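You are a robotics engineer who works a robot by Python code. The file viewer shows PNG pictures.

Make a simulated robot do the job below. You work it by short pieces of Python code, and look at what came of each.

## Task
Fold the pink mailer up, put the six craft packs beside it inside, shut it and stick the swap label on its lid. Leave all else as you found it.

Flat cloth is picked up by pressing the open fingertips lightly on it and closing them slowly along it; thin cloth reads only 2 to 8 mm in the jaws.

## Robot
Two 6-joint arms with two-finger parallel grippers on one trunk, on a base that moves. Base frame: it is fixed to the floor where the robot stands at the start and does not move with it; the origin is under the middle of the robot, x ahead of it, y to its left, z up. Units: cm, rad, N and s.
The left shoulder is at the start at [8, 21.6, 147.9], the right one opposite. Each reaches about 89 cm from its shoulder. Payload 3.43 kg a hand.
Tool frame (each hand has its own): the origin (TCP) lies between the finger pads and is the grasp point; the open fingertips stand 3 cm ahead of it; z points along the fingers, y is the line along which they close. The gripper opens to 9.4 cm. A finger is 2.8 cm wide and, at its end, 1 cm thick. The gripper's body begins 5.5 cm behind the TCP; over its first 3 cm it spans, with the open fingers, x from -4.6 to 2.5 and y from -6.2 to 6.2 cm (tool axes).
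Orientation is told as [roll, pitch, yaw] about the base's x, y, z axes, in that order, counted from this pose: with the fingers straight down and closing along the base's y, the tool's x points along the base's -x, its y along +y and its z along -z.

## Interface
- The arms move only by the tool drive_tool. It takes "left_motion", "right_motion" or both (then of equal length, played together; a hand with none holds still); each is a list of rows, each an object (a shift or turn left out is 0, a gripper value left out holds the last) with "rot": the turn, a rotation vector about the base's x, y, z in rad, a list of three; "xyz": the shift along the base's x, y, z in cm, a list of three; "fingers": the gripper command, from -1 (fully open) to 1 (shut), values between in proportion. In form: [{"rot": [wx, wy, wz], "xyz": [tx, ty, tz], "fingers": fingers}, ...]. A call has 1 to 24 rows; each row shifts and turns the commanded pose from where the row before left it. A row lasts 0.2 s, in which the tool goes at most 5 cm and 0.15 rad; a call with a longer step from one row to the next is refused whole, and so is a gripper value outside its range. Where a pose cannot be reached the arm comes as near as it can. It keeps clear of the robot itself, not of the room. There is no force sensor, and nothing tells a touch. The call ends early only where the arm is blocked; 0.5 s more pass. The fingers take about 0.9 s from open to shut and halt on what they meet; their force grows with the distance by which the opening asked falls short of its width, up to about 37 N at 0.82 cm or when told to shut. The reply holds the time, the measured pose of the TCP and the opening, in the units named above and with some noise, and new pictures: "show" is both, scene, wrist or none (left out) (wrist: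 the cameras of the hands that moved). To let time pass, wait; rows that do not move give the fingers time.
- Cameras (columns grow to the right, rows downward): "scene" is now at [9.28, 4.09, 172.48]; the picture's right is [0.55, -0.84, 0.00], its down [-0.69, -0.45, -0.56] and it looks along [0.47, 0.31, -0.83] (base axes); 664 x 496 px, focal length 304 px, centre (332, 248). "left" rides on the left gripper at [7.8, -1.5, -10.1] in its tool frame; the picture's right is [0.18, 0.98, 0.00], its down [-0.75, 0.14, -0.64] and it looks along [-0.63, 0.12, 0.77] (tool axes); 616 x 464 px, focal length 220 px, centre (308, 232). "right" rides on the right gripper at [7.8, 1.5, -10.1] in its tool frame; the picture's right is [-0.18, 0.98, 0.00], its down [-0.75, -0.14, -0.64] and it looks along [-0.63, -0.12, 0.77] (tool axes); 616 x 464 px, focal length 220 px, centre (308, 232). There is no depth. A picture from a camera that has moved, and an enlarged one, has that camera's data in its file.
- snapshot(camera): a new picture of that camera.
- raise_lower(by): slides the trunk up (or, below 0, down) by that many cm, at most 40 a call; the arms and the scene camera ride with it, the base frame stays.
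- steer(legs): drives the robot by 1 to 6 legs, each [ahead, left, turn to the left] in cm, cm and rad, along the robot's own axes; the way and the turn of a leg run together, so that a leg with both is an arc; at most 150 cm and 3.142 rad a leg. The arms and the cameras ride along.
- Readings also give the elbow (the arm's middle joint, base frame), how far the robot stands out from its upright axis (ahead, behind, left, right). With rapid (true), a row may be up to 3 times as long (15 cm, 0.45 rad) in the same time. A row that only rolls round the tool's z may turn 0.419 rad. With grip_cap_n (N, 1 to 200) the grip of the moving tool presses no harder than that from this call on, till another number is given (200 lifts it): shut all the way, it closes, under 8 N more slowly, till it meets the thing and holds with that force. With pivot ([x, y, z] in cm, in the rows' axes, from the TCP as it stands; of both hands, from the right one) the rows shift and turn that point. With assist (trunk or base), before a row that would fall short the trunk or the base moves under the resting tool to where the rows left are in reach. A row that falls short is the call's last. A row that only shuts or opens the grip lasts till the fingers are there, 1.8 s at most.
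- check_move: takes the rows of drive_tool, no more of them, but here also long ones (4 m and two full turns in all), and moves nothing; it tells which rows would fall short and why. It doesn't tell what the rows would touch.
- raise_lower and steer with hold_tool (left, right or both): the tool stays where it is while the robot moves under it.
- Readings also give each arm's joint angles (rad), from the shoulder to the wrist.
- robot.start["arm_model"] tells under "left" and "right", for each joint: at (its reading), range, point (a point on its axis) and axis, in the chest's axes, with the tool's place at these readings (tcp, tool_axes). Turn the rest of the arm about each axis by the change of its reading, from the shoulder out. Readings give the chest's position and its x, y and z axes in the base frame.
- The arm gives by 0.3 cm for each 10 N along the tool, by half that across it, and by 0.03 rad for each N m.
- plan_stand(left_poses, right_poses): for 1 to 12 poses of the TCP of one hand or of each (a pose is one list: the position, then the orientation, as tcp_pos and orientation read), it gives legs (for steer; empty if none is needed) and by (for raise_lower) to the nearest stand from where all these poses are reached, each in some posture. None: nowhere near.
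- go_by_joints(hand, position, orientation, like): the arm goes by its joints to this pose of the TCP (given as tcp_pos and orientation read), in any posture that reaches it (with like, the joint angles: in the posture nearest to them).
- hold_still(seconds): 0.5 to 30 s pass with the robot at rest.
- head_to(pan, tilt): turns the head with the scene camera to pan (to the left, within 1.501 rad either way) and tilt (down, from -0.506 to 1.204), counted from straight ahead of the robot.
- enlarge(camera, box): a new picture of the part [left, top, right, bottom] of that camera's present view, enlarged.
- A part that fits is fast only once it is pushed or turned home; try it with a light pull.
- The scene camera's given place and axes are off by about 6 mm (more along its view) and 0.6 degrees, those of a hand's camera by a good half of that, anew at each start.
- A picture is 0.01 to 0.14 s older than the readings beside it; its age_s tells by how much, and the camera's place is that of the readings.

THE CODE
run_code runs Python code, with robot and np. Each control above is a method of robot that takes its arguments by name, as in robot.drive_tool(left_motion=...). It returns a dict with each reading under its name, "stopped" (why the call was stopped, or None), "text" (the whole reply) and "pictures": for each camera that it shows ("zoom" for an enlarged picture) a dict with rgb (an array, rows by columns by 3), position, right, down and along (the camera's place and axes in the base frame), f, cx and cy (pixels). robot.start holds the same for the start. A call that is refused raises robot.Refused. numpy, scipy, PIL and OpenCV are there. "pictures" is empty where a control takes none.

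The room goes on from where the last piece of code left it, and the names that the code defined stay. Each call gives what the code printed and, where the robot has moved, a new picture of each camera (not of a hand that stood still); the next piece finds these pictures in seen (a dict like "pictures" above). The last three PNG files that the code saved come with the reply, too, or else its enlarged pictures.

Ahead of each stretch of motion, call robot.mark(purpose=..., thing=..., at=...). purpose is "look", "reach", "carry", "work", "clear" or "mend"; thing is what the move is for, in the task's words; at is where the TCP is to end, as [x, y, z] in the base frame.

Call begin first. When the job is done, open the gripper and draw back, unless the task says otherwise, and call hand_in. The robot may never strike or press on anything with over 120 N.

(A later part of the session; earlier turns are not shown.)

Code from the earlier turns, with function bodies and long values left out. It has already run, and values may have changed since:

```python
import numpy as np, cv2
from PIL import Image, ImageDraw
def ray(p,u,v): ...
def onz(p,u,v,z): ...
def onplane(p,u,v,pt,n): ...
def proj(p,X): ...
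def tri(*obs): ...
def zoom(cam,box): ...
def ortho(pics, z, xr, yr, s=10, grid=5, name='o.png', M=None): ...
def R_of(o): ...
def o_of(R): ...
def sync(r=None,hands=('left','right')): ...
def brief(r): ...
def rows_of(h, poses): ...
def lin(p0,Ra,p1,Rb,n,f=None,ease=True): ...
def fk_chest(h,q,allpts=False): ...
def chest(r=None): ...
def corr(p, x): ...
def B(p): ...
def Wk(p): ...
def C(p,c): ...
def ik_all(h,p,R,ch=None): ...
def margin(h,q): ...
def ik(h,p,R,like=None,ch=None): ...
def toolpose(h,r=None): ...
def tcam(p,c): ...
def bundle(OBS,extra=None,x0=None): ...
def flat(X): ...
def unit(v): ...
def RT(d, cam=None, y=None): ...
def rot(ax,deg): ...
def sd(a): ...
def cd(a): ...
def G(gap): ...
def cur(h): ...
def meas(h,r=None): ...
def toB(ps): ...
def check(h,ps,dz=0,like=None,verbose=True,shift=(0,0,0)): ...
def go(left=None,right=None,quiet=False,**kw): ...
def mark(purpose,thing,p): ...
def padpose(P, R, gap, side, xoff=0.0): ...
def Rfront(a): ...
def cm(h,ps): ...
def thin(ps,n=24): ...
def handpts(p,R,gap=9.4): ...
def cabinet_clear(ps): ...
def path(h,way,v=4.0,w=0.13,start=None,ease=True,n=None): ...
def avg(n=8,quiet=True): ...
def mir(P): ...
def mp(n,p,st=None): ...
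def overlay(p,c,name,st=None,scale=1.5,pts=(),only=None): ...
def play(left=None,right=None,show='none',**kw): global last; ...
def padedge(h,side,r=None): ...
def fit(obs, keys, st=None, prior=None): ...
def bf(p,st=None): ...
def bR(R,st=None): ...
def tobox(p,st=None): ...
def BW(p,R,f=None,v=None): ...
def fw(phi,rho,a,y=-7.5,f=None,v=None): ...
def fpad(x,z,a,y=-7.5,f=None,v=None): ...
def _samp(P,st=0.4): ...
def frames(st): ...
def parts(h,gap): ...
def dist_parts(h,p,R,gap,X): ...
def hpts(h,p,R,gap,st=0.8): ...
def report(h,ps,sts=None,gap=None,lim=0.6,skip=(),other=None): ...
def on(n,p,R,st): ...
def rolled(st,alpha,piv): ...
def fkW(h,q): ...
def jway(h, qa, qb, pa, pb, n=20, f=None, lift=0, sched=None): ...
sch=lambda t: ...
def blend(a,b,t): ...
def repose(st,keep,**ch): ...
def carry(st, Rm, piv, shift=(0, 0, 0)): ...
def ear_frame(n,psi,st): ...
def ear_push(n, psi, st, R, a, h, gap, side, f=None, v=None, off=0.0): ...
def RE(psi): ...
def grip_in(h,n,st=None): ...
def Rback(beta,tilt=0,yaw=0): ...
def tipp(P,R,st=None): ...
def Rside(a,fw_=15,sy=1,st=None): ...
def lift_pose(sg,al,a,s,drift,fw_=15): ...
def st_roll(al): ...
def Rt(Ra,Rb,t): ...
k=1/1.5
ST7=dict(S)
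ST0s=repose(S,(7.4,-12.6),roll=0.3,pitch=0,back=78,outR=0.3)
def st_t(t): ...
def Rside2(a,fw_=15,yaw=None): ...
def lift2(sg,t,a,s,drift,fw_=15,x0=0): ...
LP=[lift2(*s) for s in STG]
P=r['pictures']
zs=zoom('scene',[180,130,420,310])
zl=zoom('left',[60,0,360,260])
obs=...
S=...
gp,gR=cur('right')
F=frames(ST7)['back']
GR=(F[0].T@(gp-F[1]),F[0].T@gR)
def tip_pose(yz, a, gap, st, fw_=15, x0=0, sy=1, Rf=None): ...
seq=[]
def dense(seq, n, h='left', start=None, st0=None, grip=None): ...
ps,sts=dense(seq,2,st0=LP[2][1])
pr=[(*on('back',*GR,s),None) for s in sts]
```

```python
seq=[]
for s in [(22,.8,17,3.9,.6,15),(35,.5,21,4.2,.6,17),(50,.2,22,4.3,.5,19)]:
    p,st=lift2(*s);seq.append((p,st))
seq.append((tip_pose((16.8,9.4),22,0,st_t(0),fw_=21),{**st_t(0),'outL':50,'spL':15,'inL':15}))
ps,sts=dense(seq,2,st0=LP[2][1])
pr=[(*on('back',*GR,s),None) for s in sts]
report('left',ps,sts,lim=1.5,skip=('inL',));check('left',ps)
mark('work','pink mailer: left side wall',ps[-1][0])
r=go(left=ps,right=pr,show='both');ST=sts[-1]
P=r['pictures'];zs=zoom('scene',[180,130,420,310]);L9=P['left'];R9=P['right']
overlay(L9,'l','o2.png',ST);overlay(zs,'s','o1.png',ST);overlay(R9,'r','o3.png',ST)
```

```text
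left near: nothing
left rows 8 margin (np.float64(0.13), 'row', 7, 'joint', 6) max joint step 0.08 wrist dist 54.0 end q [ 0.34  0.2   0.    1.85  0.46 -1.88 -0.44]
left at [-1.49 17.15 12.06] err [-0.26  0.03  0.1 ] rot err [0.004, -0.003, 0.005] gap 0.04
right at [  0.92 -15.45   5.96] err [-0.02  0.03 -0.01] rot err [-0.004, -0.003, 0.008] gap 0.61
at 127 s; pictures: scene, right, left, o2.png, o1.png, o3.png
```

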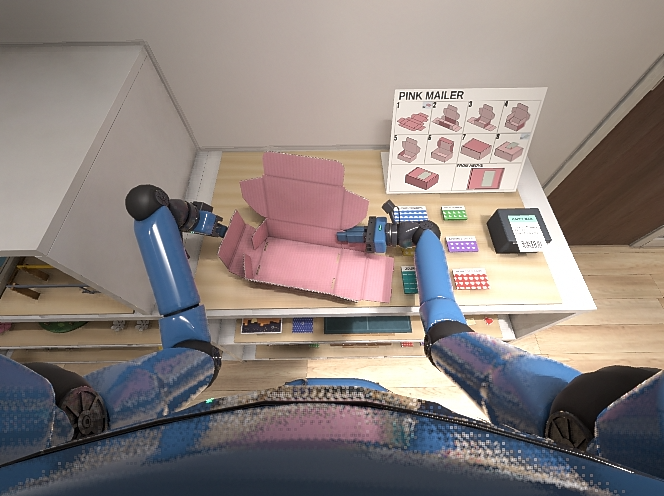

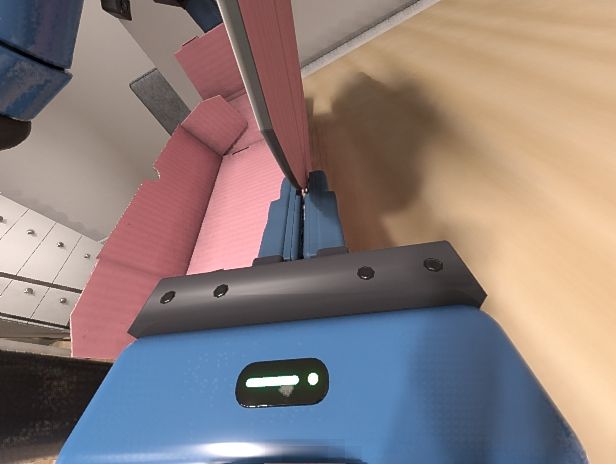

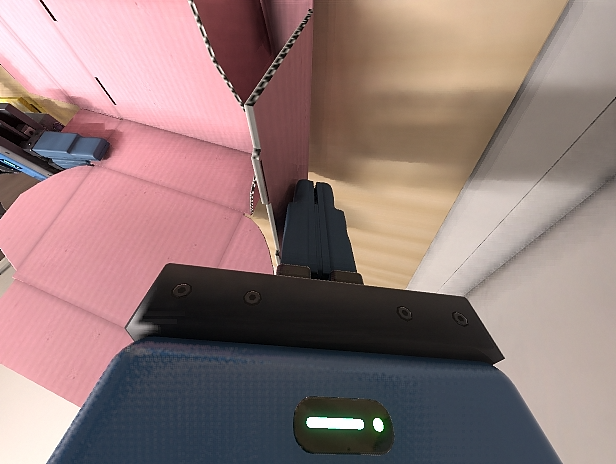

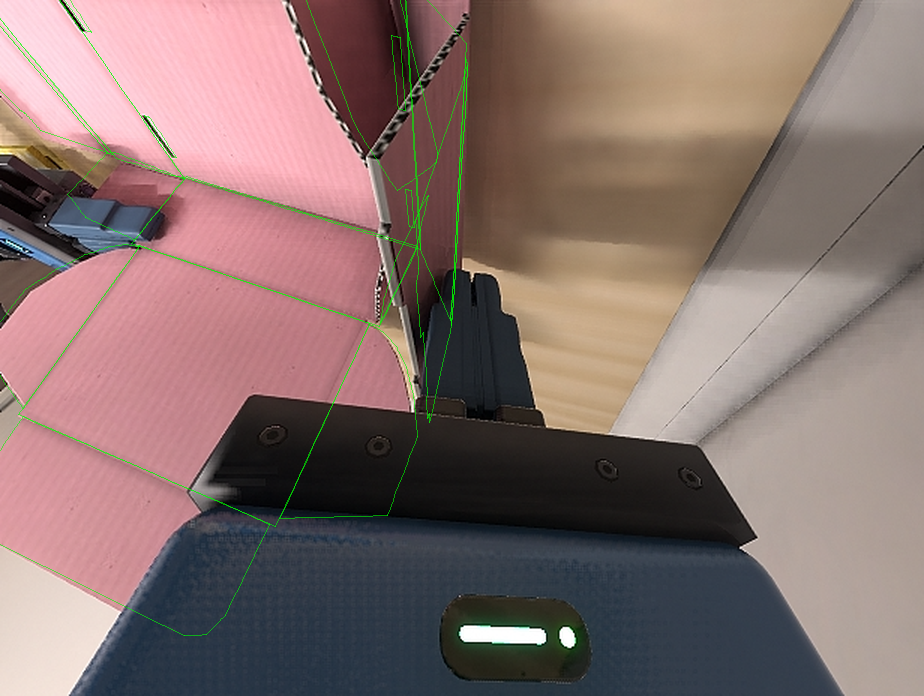

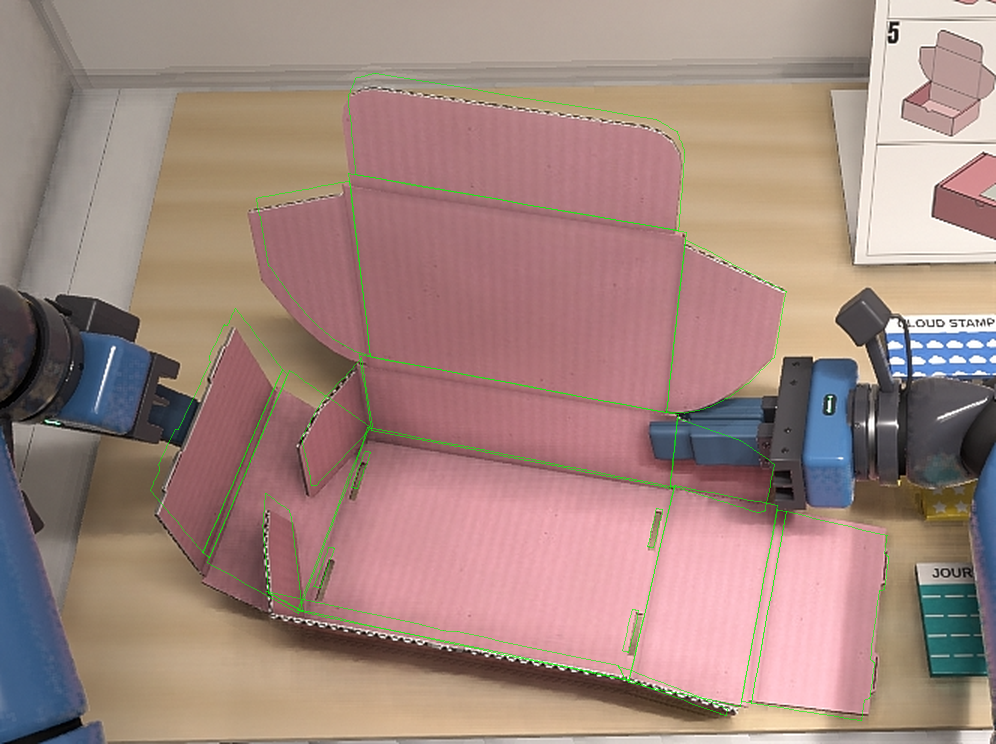

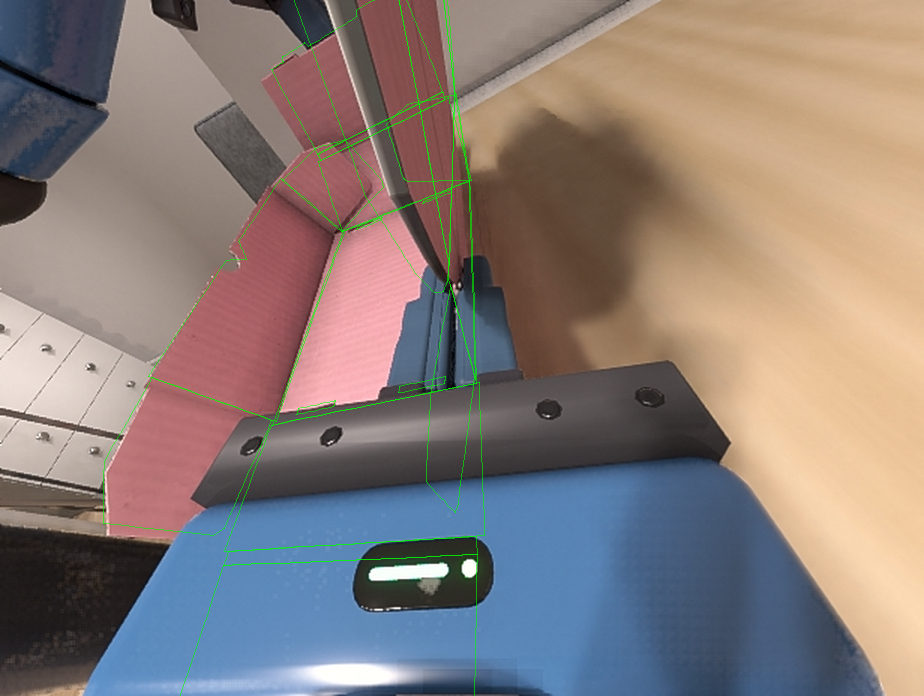

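```python
obs=[(zs,'s','inL',(6.8,26.48),234*k,328*k),(zs,'s','inL',(-6.8,26.48),157*k,515*k),(zs,'s','outL',(-7.53,18.73),203*k,582*k),(zs,'s','outL',(7.53,18.73),283*k,390*k),
(zs,'s','lid',(29.15,10.28),346*k,185*k),(zs,'s','lid',(29.15,-10.28),686*k,234*k),(zs,'s','back',(14.8,11.07),359*k,363*k),(zs,'s','front',(-14.7,11.07),272*k,615*k),
(zs,'s','inR',(6.8,-26.48),888*k,533*k),(zs,'s','inR',(-6.8,-26.48),864*k,714*k),(zs,'s','bearL',(8.1,18),310*k,495*k),(zs,'s','fearL',(-12.9,18),268*k,512*k),
(zs,'s','base',(2.41,10.7),353*k,499*k),(zs,'s','base',(-5.46,10.7),319*k,600*k),(zs,'s','base',(5.46,-10.7),659*k,511*k),(zs,'s','base',(-5.46,-10.7),632*k,654*k),
(L9,'l','inL',(-6.8,26.48),372*k,157*k),(L9,'l','inL',(-7.17,19.38),467*k,15*k),(L9,'l','back',(14.8,11.07),378*k,323*k),(R9,'r','inL',(-6.8,26.48),263*k,78*k)]
S=fit(obs,['x','y','z','yaw','roll','pitch','back','lid','front','outL','spL','inL','bearL','fearL'],ST,prior={'spL':.02,'inL':.02,'z':.3,'roll':.1,'pitch':.1})
overlay(zs,'s','o1.png',S);overlay(L9,'l','o2.png',S)
```

```text
{'x': -5.26, 'y': -1.31, 'z': -0.09, 'yaw': -11.18, 'roll': 1.0, 'pitch': 0.5, 'back': 75.01, 'lid': 1.67, 'front': 70.97, 'outL': 45.5, 'spL': 19.59, 'inL': 18.94, 'bearL': 73.86, 'fearL': 70.05} res cm [0.02, -0.19, -0.01, -0.31, 0.13, -0.13, -0.22, -0.31, -0.01, -0.06, 0.02, 0.06, -0.09, -0.03, -0.11, 0.01, -0.12, -0.06, 0.39, 0.14, 0.02, -0.04, -0.01, -0.06, -0.02, 0.06, 0.02, 0.03, 0.07, 0.09, 0.04, 0.08, 0.16, 0.03, -0.0, -0.06, 0.15, -0.17, -0.25, 0.32]
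at 127 s; pictures: o1.png, o2.png
```

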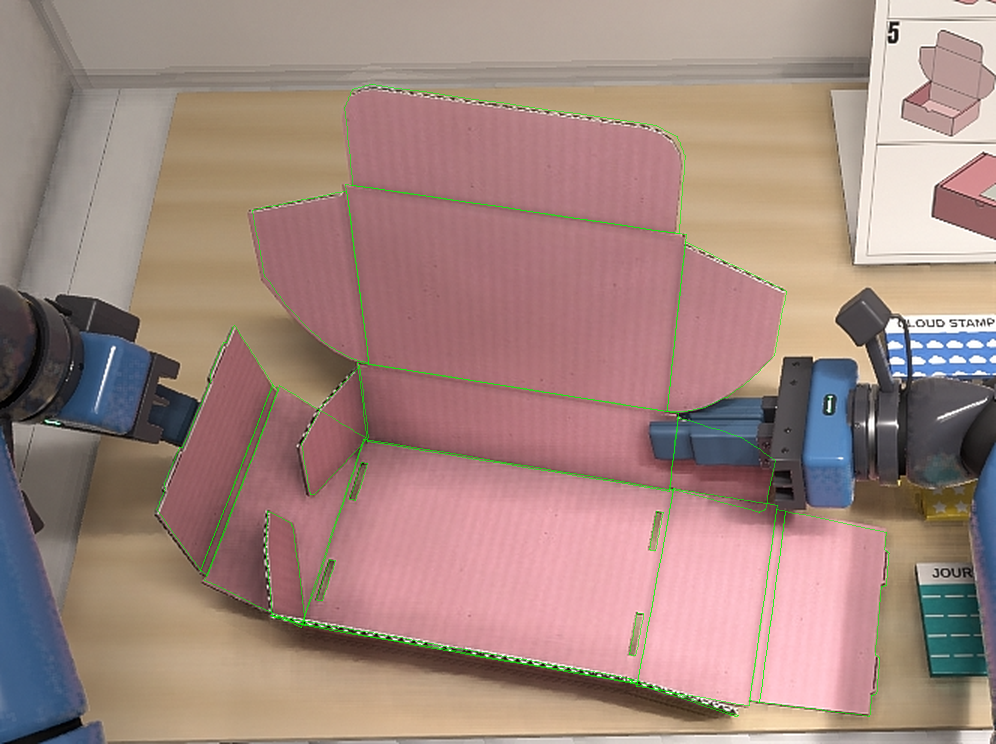

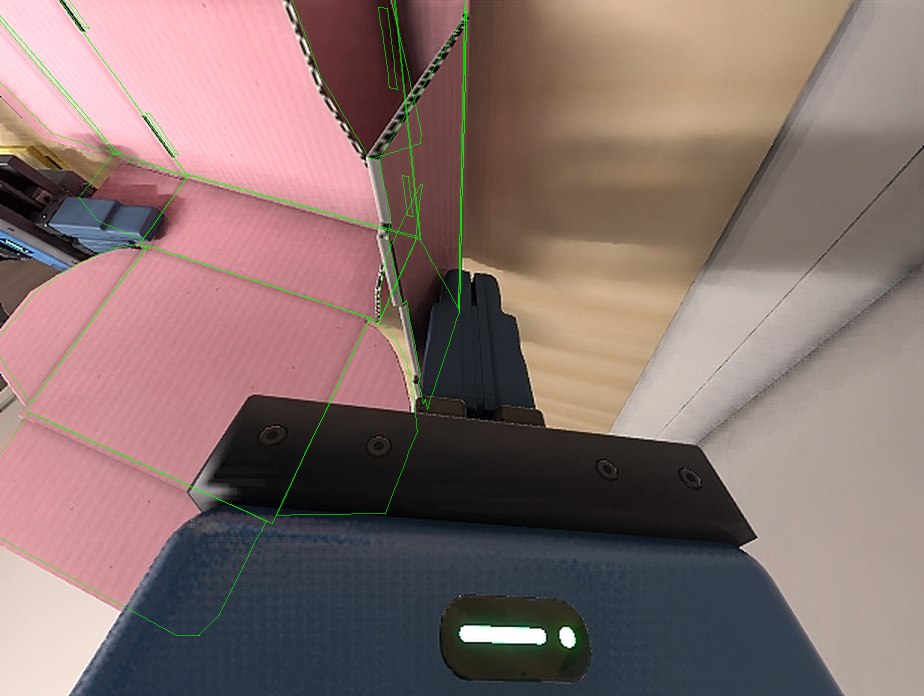

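```python
ST=dict(S);ST.update(z=0.0,roll=0.5,pitch=0.2)
gp,gR=cur('right');F=frames(ST)['back'];GR=(F[0].T@(gp-F[1]),F[0].T@gR)
p,R=cur('left');F=frames(ST)['base'];print('tip in box',F[0].T@(p+3*R[:,2]-R[:,1]*1.0-F[1]))
s1={**ST,'outL':68,'spL':22,'inL':22,'bearL':80,'fearL':80}
s2={**ST,'outL':86,'spL':14,'inL':14,'bearL':88,'fearL':88,'back':80}
s3={**ST,'outL':90,'spL':20,'inL':20,'bearL':90,'fearL':90,'back':87}
seq=[(tip_pose((13.6,10.5),20,0,s1,fw_=22,x0=1.3),s1),(tip_pose((11.2,10.8),18,0,s2,fw_=22,x0=1.1),s2),(tip_pose((9.4,10.7),18,0,s3,fw_=22,x0=0.9),s3)]
ps,sts=dense(seq,[3,2,2],st0=ST)
pr=[(*on('back',*GR,s),None) for s in sts]
report('left',ps,sts,lim=1.5,skip=('inL',));report('right',pr,sts,lim=1.0,skip=('back','bearR'));check('left',ps);check('right',pr)
print(np.array([p[0] for p in ps]),pr[-1][0])
```

```text
tip in box [ 1.14 17.07  9.39]
left near: nothing
right near: f+/lid 0.1@1, f+/wingR 0.1@3, F+/wingR 0.2@3, f-/lid 0.6@3, f-/wingR 0.6@6, F-/wingR 0.7@6
left rows 7 margin (np.float64(0.14), 'row', 0, 'joint', 6) max joint step 0.04 wrist dist 46.1 end q [ 0.13  0.1   0.    2.03  0.35 -1.83 -0.22]
right rows 7 margin (np.float64(0.54), 'row', 0, 'joint', 6) max joint step 0.05 wrist dist 62.0 end q [ 0.06  0.21  0.    1.2   1.38 -1.42  1.43]
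[[-1.45 15.95 12.32]
 [-1.68 14.78 12.69]
 [-1.9  13.61 13.05]
 [-2.25 12.41 13.22]
 [-2.61 11.21 13.39]
 [-2.88 10.34 13.33]
 [-3.15  9.48 13.27]] [ -0.35 -15.23   6.13]
at 127 s; pictures: none, as the robot has not moved
```

```python
mark('work','pink mailer: left side wall',ps[-1][0])
r=go(left=ps,right=pr,show='both');ST=sts[-1]
P=r['pictures'];zs=zoom('scene',[180,130,420,310]);L9=P['left'];R9=P['right']
overlay(L9,'l','o2.png',ST);overlay(zs,'s','o1.png',ST);overlay(R9,'r','o3.png',ST)
```

```text
left at [-3.23  9.86 13.68] err [-0.08  0.38  0.41] rot err [0.0, -0.004, 0.001] gap 0.03
right at [ -0.4  -15.15   6.18] err [-0.04  0.08  0.05] rot err [-0.015, 0.001, 0.005] gap 0.61
at 130 s; pictures: scene, right, left, o2.png, o1.png, o3.png
```

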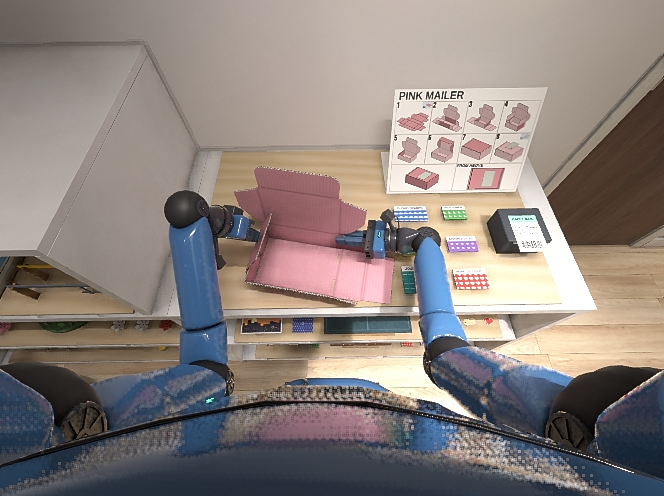

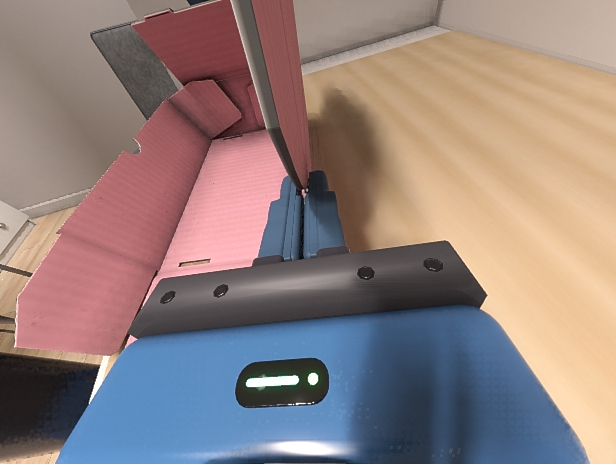

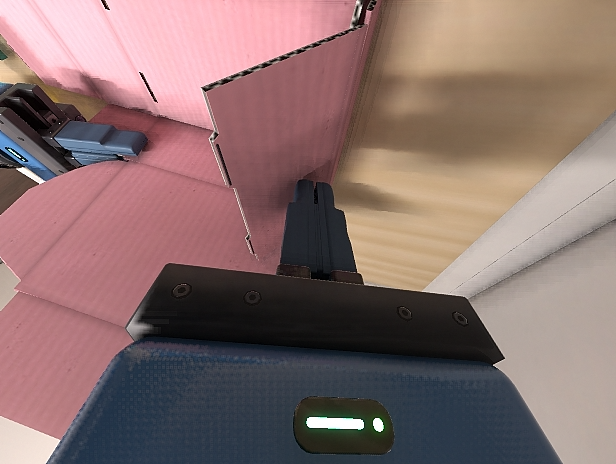

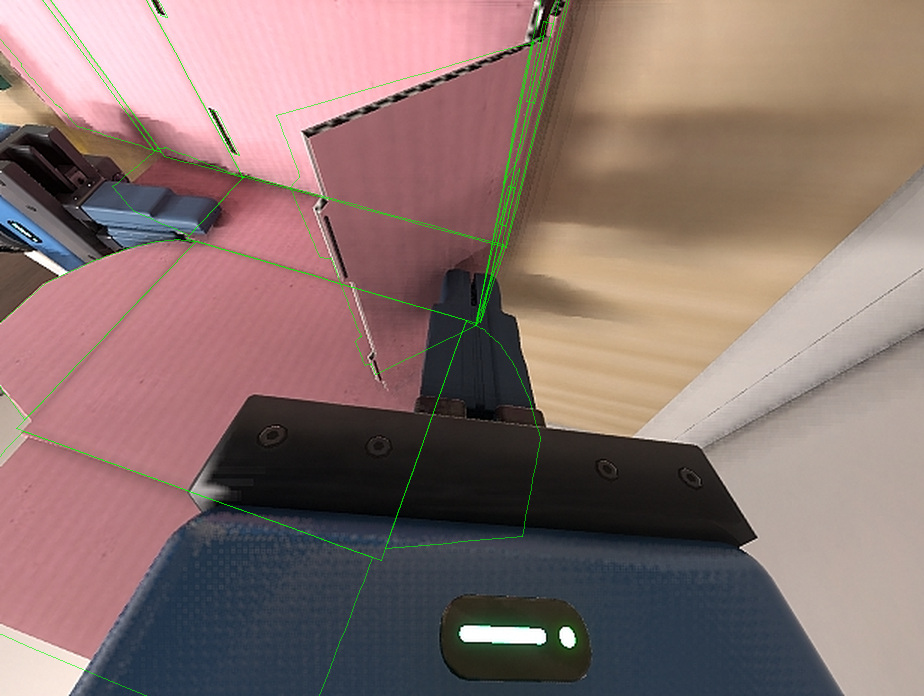

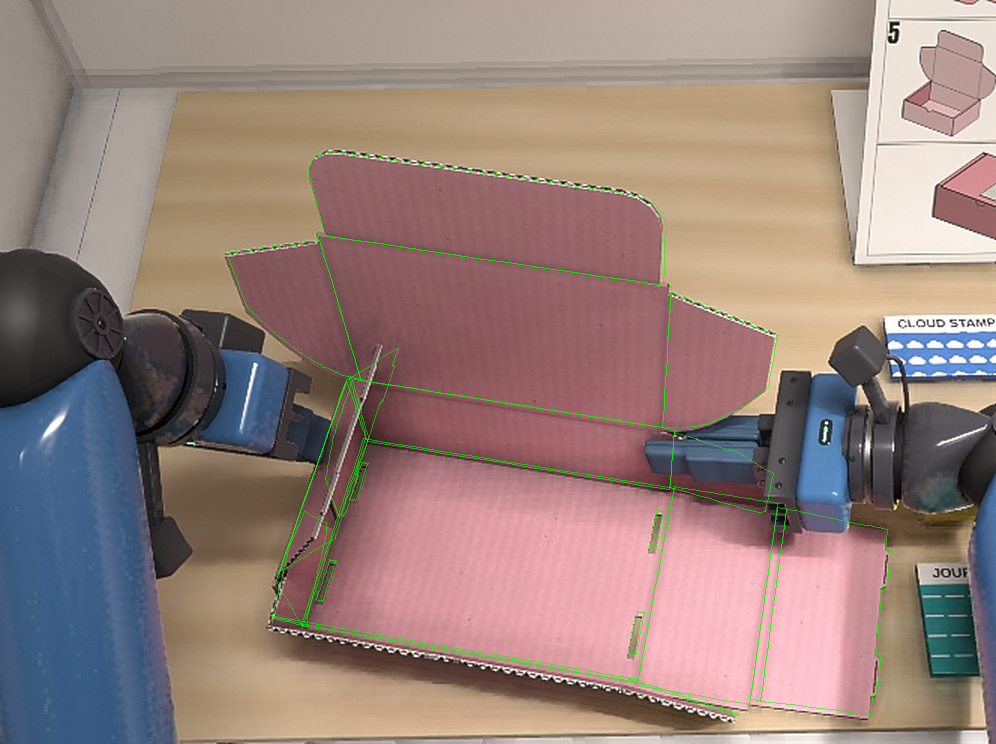

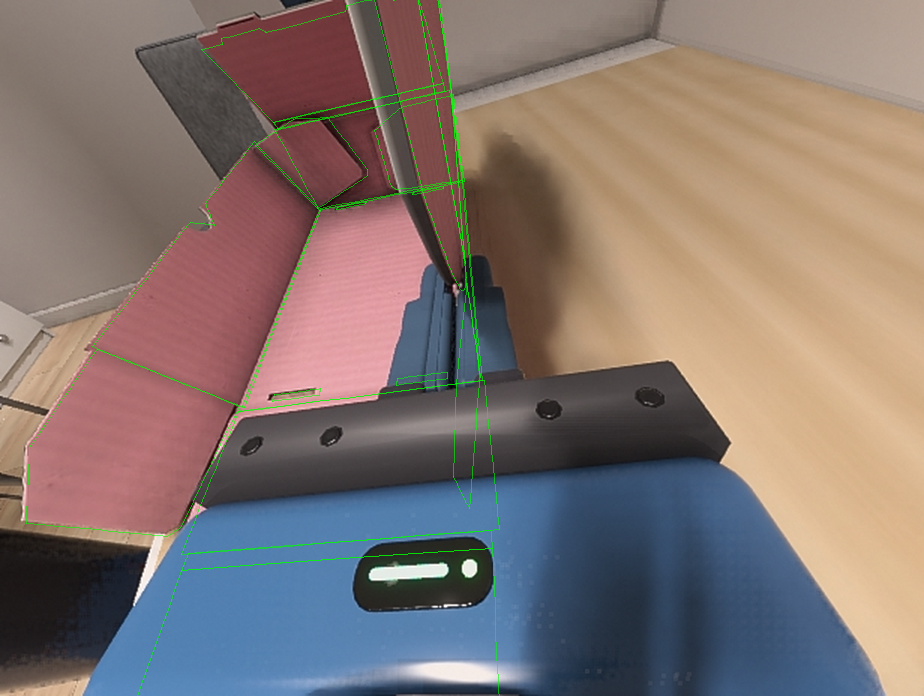

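```python
zr=zoom('right',[110,0,330,166]);Image.fromarray(zr['rgb']).resize((924,696),Image.LANCZOS).save('o3.png')
obs=[(zs,'s','inL',(6.8,26.48),379*k,346*k),(zs,'s','inL',(-6.8,26.48),316*k,539*k),
(zs,'s','lid',(29.15,10.28),318*k,235*k),(zs,'s','lid',(29.15,-10.28),669*k,285*k),(zs,'s','front',(-14.7,11.07),270*k,627*k),(zs,'s','fearR',(-12.9,-18),733*k,720*k),
(zs,'s','inR',(6.8,-26.48),888*k,529*k),(zs,'s','inR',(-6.8,-26.48),868*k,717*k),
(zs,'s','base',(2.41,10.7),353*k,499*k),(zs,'s','base',(-5.46,10.7),319*k,602*k),(zs,'s','base',(5.46,-10.7),659*k,514*k),(zs,'s','base',(-5.46,-10.7),632*k,657*k),
(L9,'l','inL',(-6.8,26.48),303*k,133*k),(L9,'l','inL',(-7.17,19.38),543*k,38*k),(L9,'l','inL',(6.8,26.48),385*k,388*k),(R9,'r','inL',(-6.8,26.48),197*k,36*k),(R9,'r','front',(-14.7,11.07),252*k,143*k),(R9,'r','front',(-14.7,-11.07),86*k,347*k)]
S=fit(obs,['x','y','z','yaw','roll','pitch','back','lid','front','outL','spL','inL','fearR'],ST,prior={'spL':.02,'inL':.02,'z':.3,'roll':.1,'pitch':.1})
print(parts('left',0))
p,R=cur('left');F=frames(S)['base'];print('tip in box',F[0].T@(p+3*R[:,2]-R[:,1]*1.0-F[1]))
print(Wk(zr['position']) if 0 else '', robot.snapshot(camera='left').keys())
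```

```text
{'x': -5.38, 'y': -1.23, 'z': 0.08, 'yaw': -11.37, 'roll': 0.25, 'pitch': -0.46, 'back': 72.42, 'lid': 21.38, 'front': 68.84, 'outL': 89.28, 'spL': 16.56, 'inL': 16.97, 'fearR': -7.95} res cm [0.14, -0.24, -0.04, -0.21, -0.0, -0.05, 0.04, 0.05, -0.23, -0.26, 0.17, 0.05, -0.04, 0.12, 0.11, -0.0, -0.09, 0.1, -0.05, -0.01, 0.04, -0.18, -0.04, -0.06, -0.03, -0.22, 0.04, -0.13, 0.04, 0.01, 0.12, -0.02, -0.08, 0.15, -0.02, 0.01]
{'f+': ((-1.4, 0.0, 0.5), (1.4, 1.0, 3)), 'f-': ((-1.4, -1.0, 0.5), (1.4, -0.0, 3)), 'F+': ((-1.4, 0.0, -5.5), (1.4, 1.6, 0.5)), 'F-': ((-1.4, -1.6, -5.5), (1.4, -0.0, 0.5)), 'rail': ((-2.5, -6.0, -8), (2.5, 6.0, -5.5)), 'body': ((-2.5, -5.2, -12.5), (2.5, 5.2, -8)), 'bulge': ((-4.6, -2.3, -13), (-2.5, 2.3, -5.8)), 'neck': ((-3.5, -3.5, -24.3), (3.5, 3.5, -12.5)), 'cam': ((6.4, -3.4000000000000004, -13.2), (10.3, 0.19999999999999996, -8.9)), 'stalk': ((2.5, -2.1, -15), (7, 0.5, -11.5))}
tip in box [ 1.13  9.3  10.65]
 dict_keys(['stopped', 'text', 'taken', 'pictures'])
at 130 s; pictures: o3.png
```

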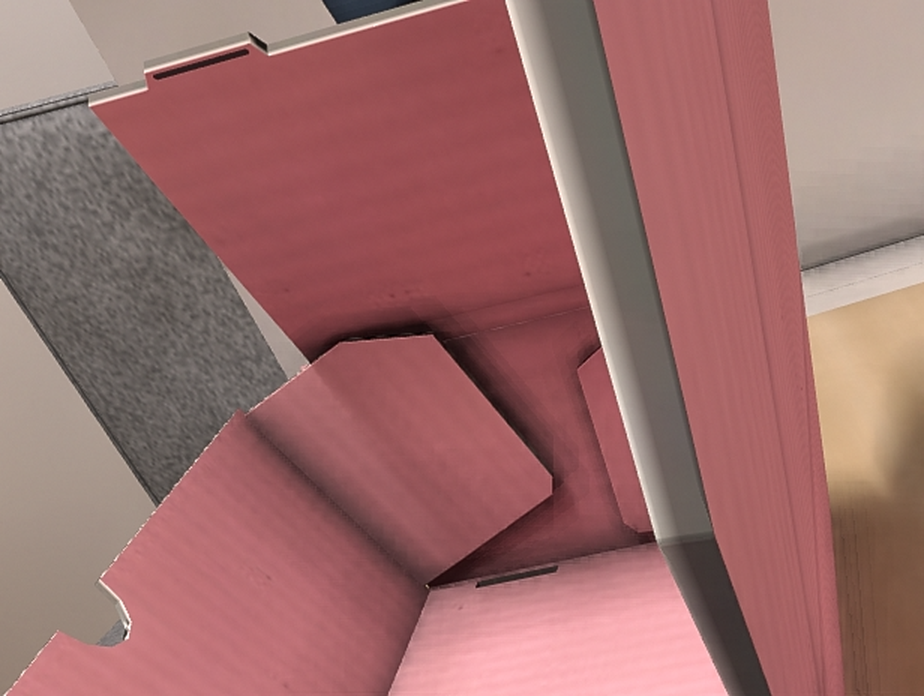

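```python
ST={**S,'back':87,'lid':1.7,'outL':90,'z':0.0,'pitch':0,'roll':0.2}
def inner(st,th,side='L'):
    a=min(th/2,90);return {**st,'sp'+side:a,'in'+side:th-a}
def Rbox(st,d,roll=0):
    # tool along d (box axes), camera toward the box's front, then rolled CCW (seen from above) by roll
    Rb=frames(st)['base'][0];d=unit(np.array(d,float));R=RT(d,cam=[-1,0,0]);return Rb@rot(-d,roll)@R
def touch(R,gap,xy,st,panel='inL',side=-1,press=0.0):
    # finger 'side' tip centre over box (x,y); lowered until its tip touches the panel's outer face
    Fb=frames(st)['base'];F=frames(st)[panel];n=-F[0][:,2];o=F[0]@np.array([0,0,-.2])+F[1]
    c=Fb[0]@np.array([xy[0],xy[1],0])+Fb[1];p=c-R@np.array([0,side*(gap/2+.5),3.0])
    K=np.array([[sx*1.35,side*(gap/2+t),3] for sx in(-1,1) for t in(0.05,.95)])@R.T+p
    up=Fb[0][:,2];dz=(-(K-o)@n/(up@n)).max()-press
    return (p+up*dz,R,G(gap))
def inbox(p,st=None):
    F=frames(st or ST)['base'];return (np.array(p)-F[1])@F[0]
def tips(p,R,gap,st=None): return [inbox(p+R@np.array([0,s*(gap/2+.5),3]),st) for s in(-1,1)]
p,R=cur('left');print(inbox(p+R[:,2])-inbox(p),inbox(p+R[:,1])-inbox(p),tips(p,R,0))
seq=[]
for th,d,roll,gap,xy in [(52,(.40,-.30,-.87),8,4.7,(-1.0,8.0)),(68,(.38,-.30,-.87),20,9.4,(-2.9,6.9)),(70,(.37,-.22,-.90),45,9.4,(-3.0,6.8)),(72,(.34,-.12,-.93),78,9.4,(-3.0,6.8))]:
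    st=inner(ST,th);R=Rbox(st,d,roll);q=touch(R,gap,xy,st);seq.append((q,st));print(q[0],tips(q[0],R,gap))
ps,sts=dense(seq,[3,3,4,5],st0=ST)
gaps=np.r_[np.linspace(0,9.4,7)[1:],[9.4]*9];ps=[(p,R,G(g)) for (p,R,_),g in zip(ps,gaps)]
report('left',ps,sts,lim=1.5);check('left',ps)
for i in range(len(ps)): report('left',[ps[i]],sts[i],lim=1.0)
```

```text
[ 0.35 -0.24 -0.9 ] [ 0.1   0.97 -0.22] [array([ 1.09,  9.78, 10.64]), array([ 1.19, 10.75, 10.41])]
[-5.63 10.52 12.83] [array([-1.  ,  8.  , 11.26]), array([-1.73, 13.23,  9.12])]
[-8.56 11.82 10.59] [array([-2.9 ,  6.9 , 10.16]), array([-6.19, 15.7 ,  5.7 ])]
[-10.66  10.72  10.56] [array([-3.  ,  6.8 , 10.01]), array([-9.83, 13.3 ,  5.62])]
[-12.44   8.32  10.72] [array([-3.  ,  6.8 ,  9.76]), array([-12.56,   8.5 ,   6.04])]
left near: f-/inL -0.2@0, f+/front 0.8@11, f+/fearL 0.8@11, f+/inL 1.1@0, F-/inL 1.2@0
left rows 15 margin (np.float64(0.19), 'row', 0, 'joint', 6) max joint step 0.13 wrist dist 41.7 end q [ 0.03 -0.19  0.    2.27  0.19 -1.76  1.24]
left near: f-/inL -0.2@0
left near: f-/inL -0.1@0
left near: f-/inL 0.2@0
left near: f-/inL 0.1@0
left near: f-/inL 0.1@0
left near: f-/inL 0.2@0
left near: f-/inL 0.2@0
left near: f-/inL 0.2@0
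left near: f-/inL 0.2@0
left near: f-/inL 0.2@0
left near: f-/inL 0.1@0, f+/fearL 0.9@0, f+/front 0.9@0
left near: f-/inL 0.1@0, f+/front 0.8@0, f+/fearL 0.8@0
left near: f-/inL 0.2@0, f+/fearL 0.9@0, f+/front 1.0@0
left near: f-/inL 0.2@0
left near: f-/inL 0.2@0
at 130 s; pictures: none, as the robot has not moved
```

```python
print(cm('left',ps))
mark('work','pink mailer: left inner wall',ps[5][0])
r=go(left=ps[:7],show='both');ST=sts[6]
P=r['pictures'];zs=zoom('scene',[180,130,420,310]);L9=P['left'];R9=robot.snapshot(camera='right')['pictures']['right']
overlay(L9,'l','o2.png',ST);overlay(zs,'s','o1.png',ST);zr=zoom('right',[90,0,330,180]);overlay(zr,'r','o3.png',ST)
```

```text
every row is in reach
left at [-9.06 11.77 10.77] err [0.02 0.22 0.18] rot err [-0.005, -0.006, 0.012] gap 9.41
at 131 s; pictures: scene, left, o2.png, o1.png, o3.png
```

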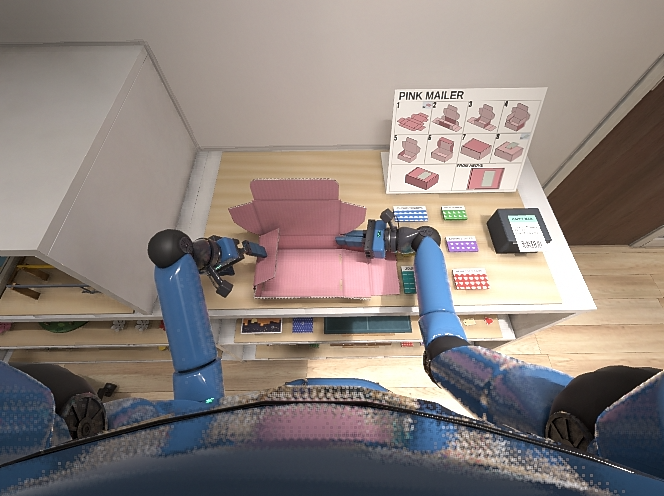

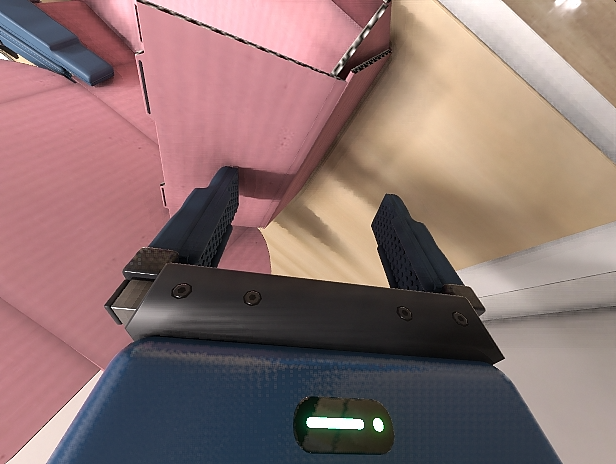

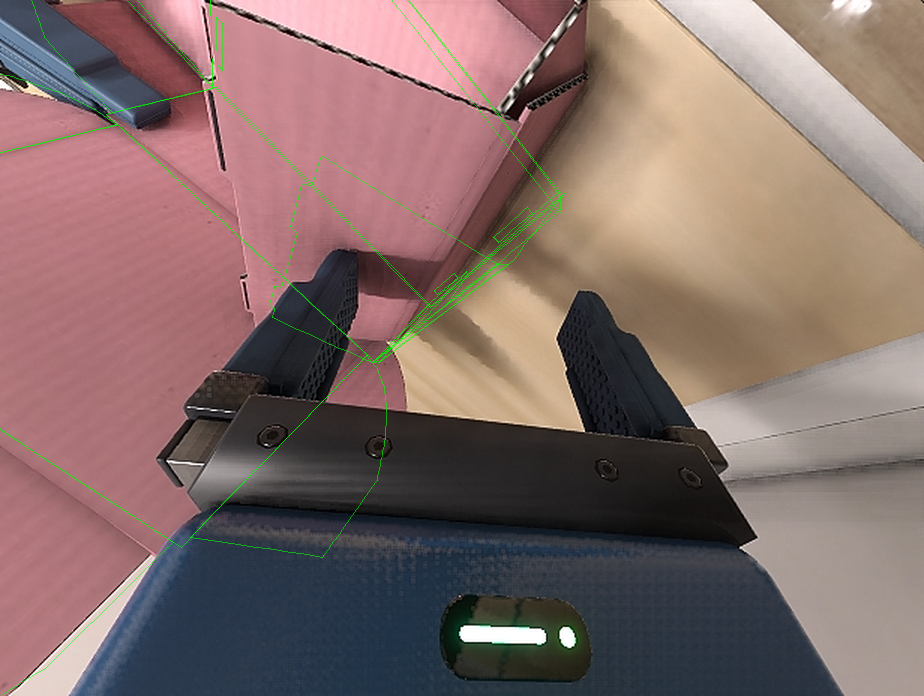

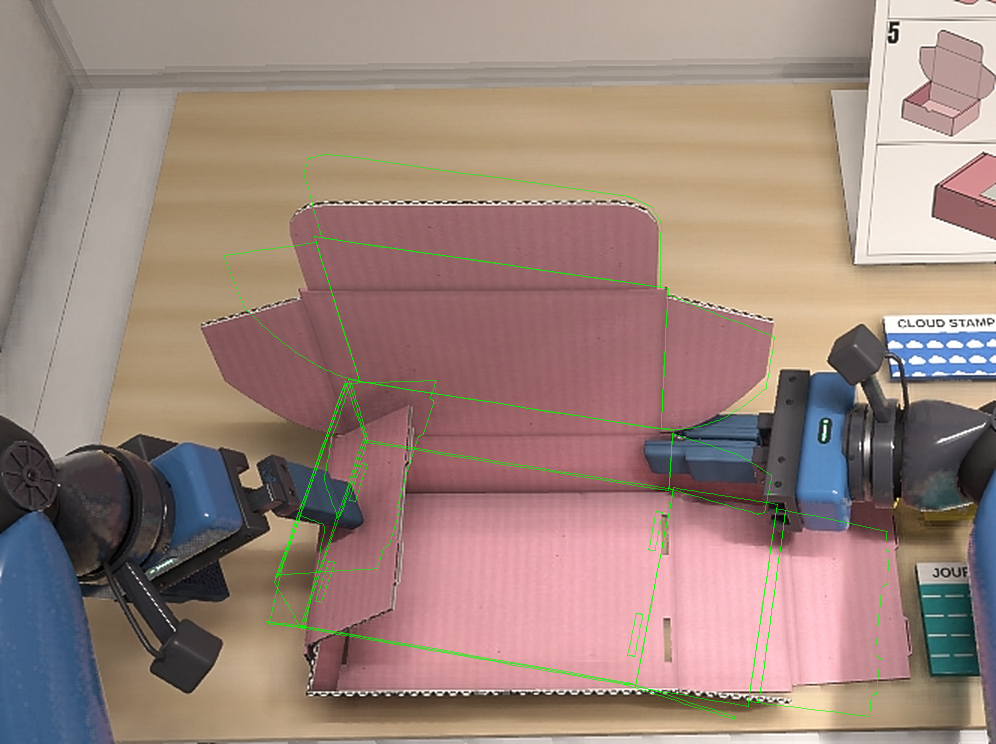

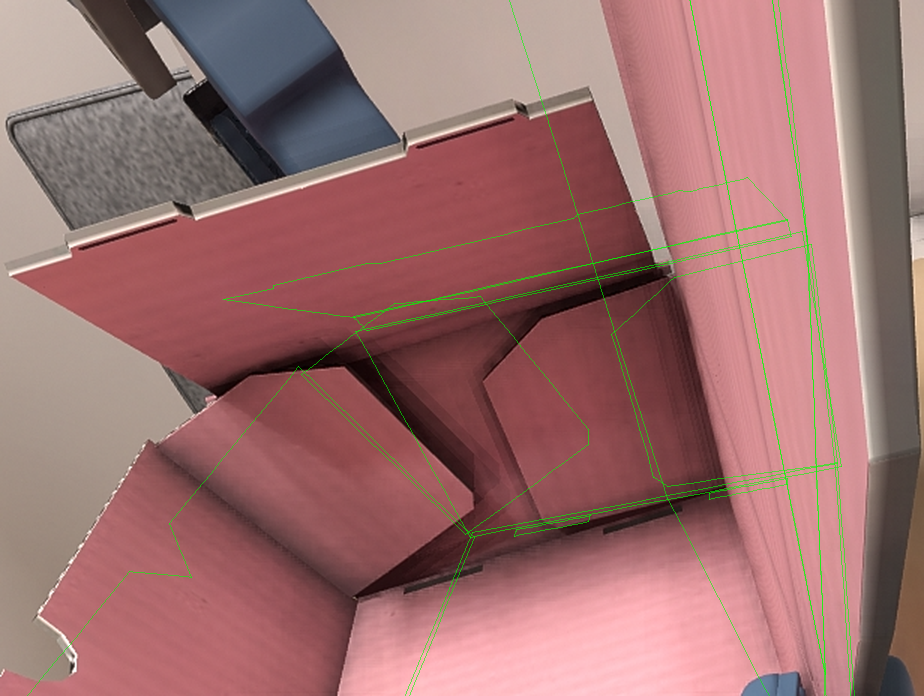

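```python
obs=[(zs,'s','inL',(6.8,26.48),409*k,406*k),(zs,'s','inL',(-6.8,26.48),392*k,609*k),
(zs,'s','lid',(29.15,10.28),300*k,290*k),(zs,'s','lid',(29.15,-10.28),667*k,289*k),(zs,'s','front',(-14.7,11.07),307*k,692*k),(zs,'s','fearR',(-12.9,-18),790*k,700*k),
(zs,'s','inR',(-6.8,-26.48),909*k,678*k),(zs,'s','back',(14.8,-10.28),667*k,434*k),(zs,'s','base',(7.4,-11.35),672*k,491*k),
(zs,'s','base',(-5.46,10.7),344*k,663*k),(zs,'s','base',(5.46,-10.7),665*k,515*k),(zs,'s','base',(-5.46,-10.7),668*k,661*k),
(L9,'l','inL',(-7.17,19.38),513*k,116*k),(L9,'l','outL',(-7.53,11.5),586*k,76*k),
(zr,'r','inL',(-6.8,26.48),8*k,270*k),(zr,'r','inL',(6.8,26.48),591*k,96*k),(zr,'r','front',(-14.7,11.07),157*k,444*k),(zr,'r','base',(-7.4,11.2),357*k,598*k),(zr,'r','bearL',(12.9+1.3,15.5),540*k,318*k),(zr,'r','bearL',(12.9,18),484*k,383*k),(zr,'r','fearL',(-12.9,18),345*k,367*k),(zr,'r','fearL',(-14.2,15.5),250*k,375*k)]
S=fit(obs,['x','y','z','yaw','roll','pitch','back','lid','front','outL','spL','inL','fearR','bearL','fearL'],{**ST,'yaw':0,'x':-7},prior={'spL':.02,'inL':.02,'z':.3,'roll':.1,'pitch':.1})
overlay(L9,'l','o2.png',S);overlay(zs,'s','o1.png',S);overlay(zr,'r','o3.png',S)
p,R=cur('left');print(tips(p,R,9.4,S),inbox(p+R[:,2],S)-inbox(p,S),inbox(p+R[:,1],S)-inbox(p,S))
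print(grip_in('right','back',S))
```

```text
{'x': -7.57, 'y': -2.44, 'z': -0.05, 'yaw': -0.75, 'roll': 0.5, 'pitch': -0.89, 'back': 88.43, 'lid': -1.96, 'front': 69.87, 'outL': 90.05, 'spL': 25.6, 'inL': 26.07, 'fearR': -5.42, 'bearL': 87.0, 'fearL': 96.38} res cm [0.08, -0.13, -0.05, -0.09, 0.02, -0.04, 0.11, 0.04, -0.06, -0.11, 0.11, 0.01, 0.07, 0.11, -0.34, 0.05, 0.15, -0.14, -0.11, -0.11, 0.03, -0.11, 0.01, -0.0, 0.03, -0.05, 0.22, -0.18, 0.15, 0.06, -0.1, -0.06, -0.22, -0.11, 0.14, 0.1, 0.07, 0.06, 0.07, -0.02, -0.02, -0.04, 0.03, 0.06]
[array([ 0.76,  8.52, 10.15]), array([-1.95, 17.49,  5.63])] [ 0.31 -0.35 -0.88] [-0.26  0.86 -0.43]
(array([ 13.75, -12.55,   0.05]), array([[ 0.97,  0.03, -0.23],
       [ 0.23, -0.17,  0.96],
       [-0.01, -0.98, -0.18]]))
at 131 s; pictures: o2.png, o1.png, o3.png
```

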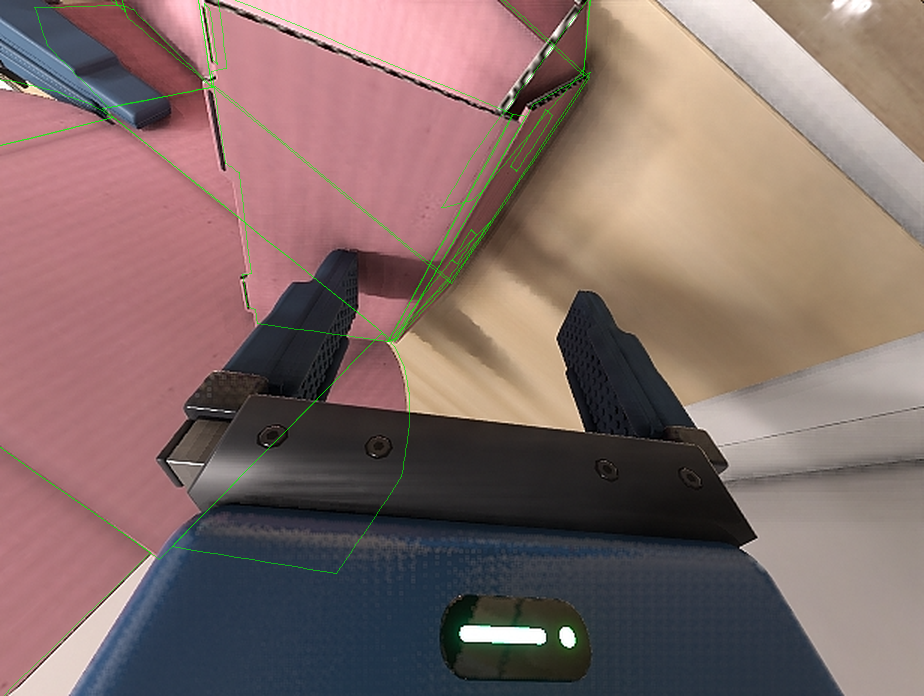

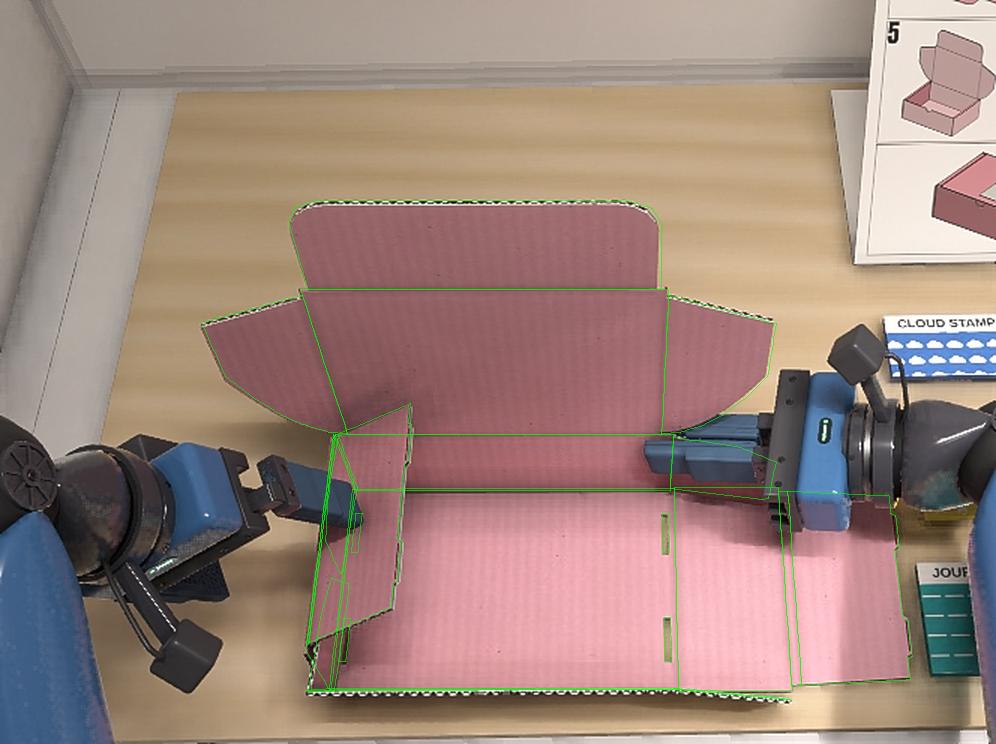

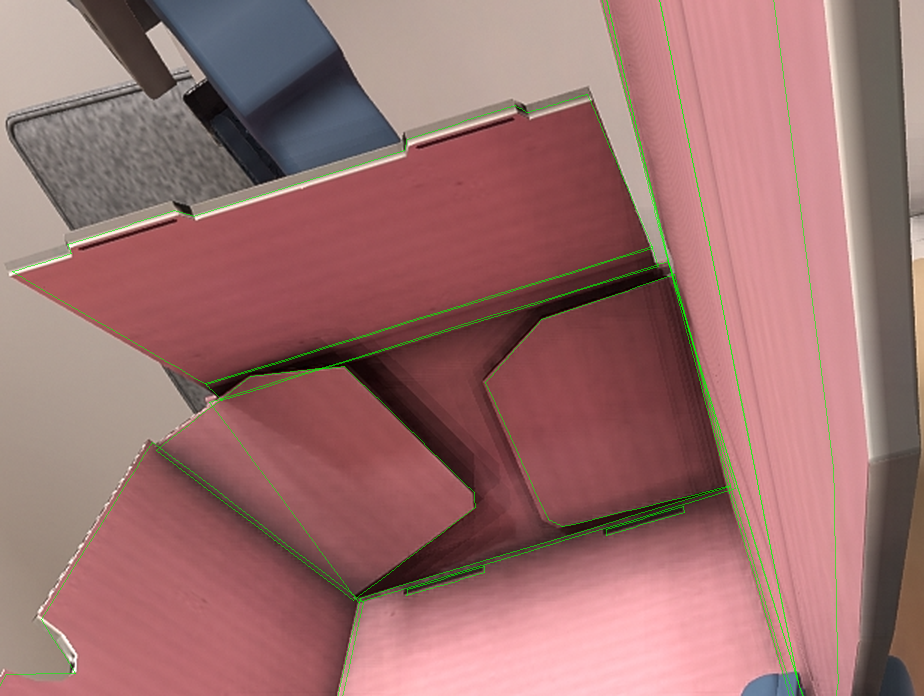

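```python
ST={**S,'z':0.0,'pitch':-0.3,'roll':0.3}
p,R=cur('left');print(touch(R,9.4,(0.76,8.52),ST)[0]-p)
sh=np.array([1.8,1.3,0]);s1={**ST,'x':ST['x']+sh[0],'y':ST['y']+sh[1]}
R1=Rbox(s1,(.42,-.24,-.875),45);q=touch(R1,9.4,(-3.2,8.3),s1);print(tips(q[0],R1,9.4,s1))
ps,sts=dense([(q,s1)],5,st0=ST);pr0,Rr0=cur('right');pr=[(pr0+sh*t,Rr0,None) for t in np.arange(1,6)/5]
report('left',ps,sts,lim=1.5);report('right',pr,sts,lim=1.0,skip=('back','bearR'));check('left',ps);print(cm('left',ps))
R2=Rbox(s1,(.48,-.12,-.87),76);q2=touch(R2,9.4,(-2.6,8.3),s1);print(tips(q2[0],R2,9.4,s1))
ps2,sts2=dense([(q2,s1)],5,st0=s1,start=q[:2]);report('left',ps2,sts2,lim=1.5);check('left',ps+ps2);print(cm('left',ps+ps2))
```

```text
[0.11 0.03 0.62]
[array([-3.2 ,  8.3 , 11.12]), array([-9.87, 14.57,  6.19])]
left near: f-/inL -0.2@0
right near: f-/lid 0.3@3, f-/wingR 0.3@3, f+/wingR 0.4@1, F+/wingR 0.4@1, F-/wingR 0.5@3, f+/lid 0.6@1
left rows 5 margin (np.float64(0.24), 'row', 4, 'joint', 4) max joint step 0.1 wrist dist 38.3 end q [ 0.2  -0.28  0.    2.33  0.32 -1.64  0.74]
every row is in reach
[array([-2.6 ,  8.3 , 11.35]), array([-11.45,  10.13,   6.21])]
left near: f-/inL 0.1@1, f+/front 0.9@3, f+/fearL 0.9@3
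left rows 10 margin (np.float64(0.19), 'row', 9, 'joint', 4) max joint step 0.14 wrist dist 38.3 end q [-0.01 -0.35  0.    2.38  0.1  -1.52  1.41]
every row is in reach
at 131 s; pictures: scene
```

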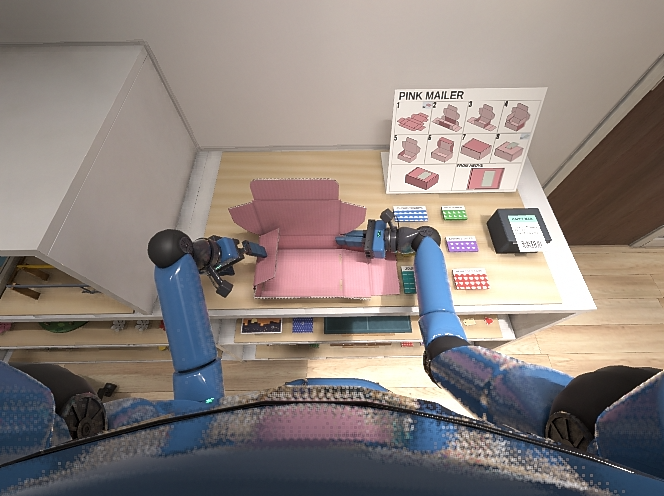

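```python
q=touch(R1,9.4,(-3.2,8.3),s1,press=.55)
ps,sts=dense([(q,s1)],5,st0=ST)
mark('work','pink mailer: left inner wall',ps[-1][0])
r=go(left=ps,right=pr,show='both');ST=sts[-1]
def look(st=None,zl=None,zrb=[90,0,330,180],zsb=[180,130,420,310]):
    global zs,L9,R9,zr
    st=st or ST;zs=zoom('scene',zsb);L9=robot.snapshot(camera='left')['pictures']['left'] if zl is None else zoom('left',zl);zr=zoom('right',zrb) if zrb else robot.snapshot(camera='right')['pictures']['right']
    overlay(zs,'s','o1.png',st);overlay(L9,'l','o2.png',st);overlay(zr,'r','o3.png',st)
look()
```

```text
left at [-13.51  11.27  11.04] err [-0.04  0.21  0.28] rot err [0.004, -0.005, 0.009] gap 9.41
right at [  1.34 -13.92   6.26] err [-0.11  0.01  0.13] rot err [-0.009, 0.005, 0.021] gap 0.67
at 133 s; pictures: scene, right, left, o1.png, o2.png, o3.png
```

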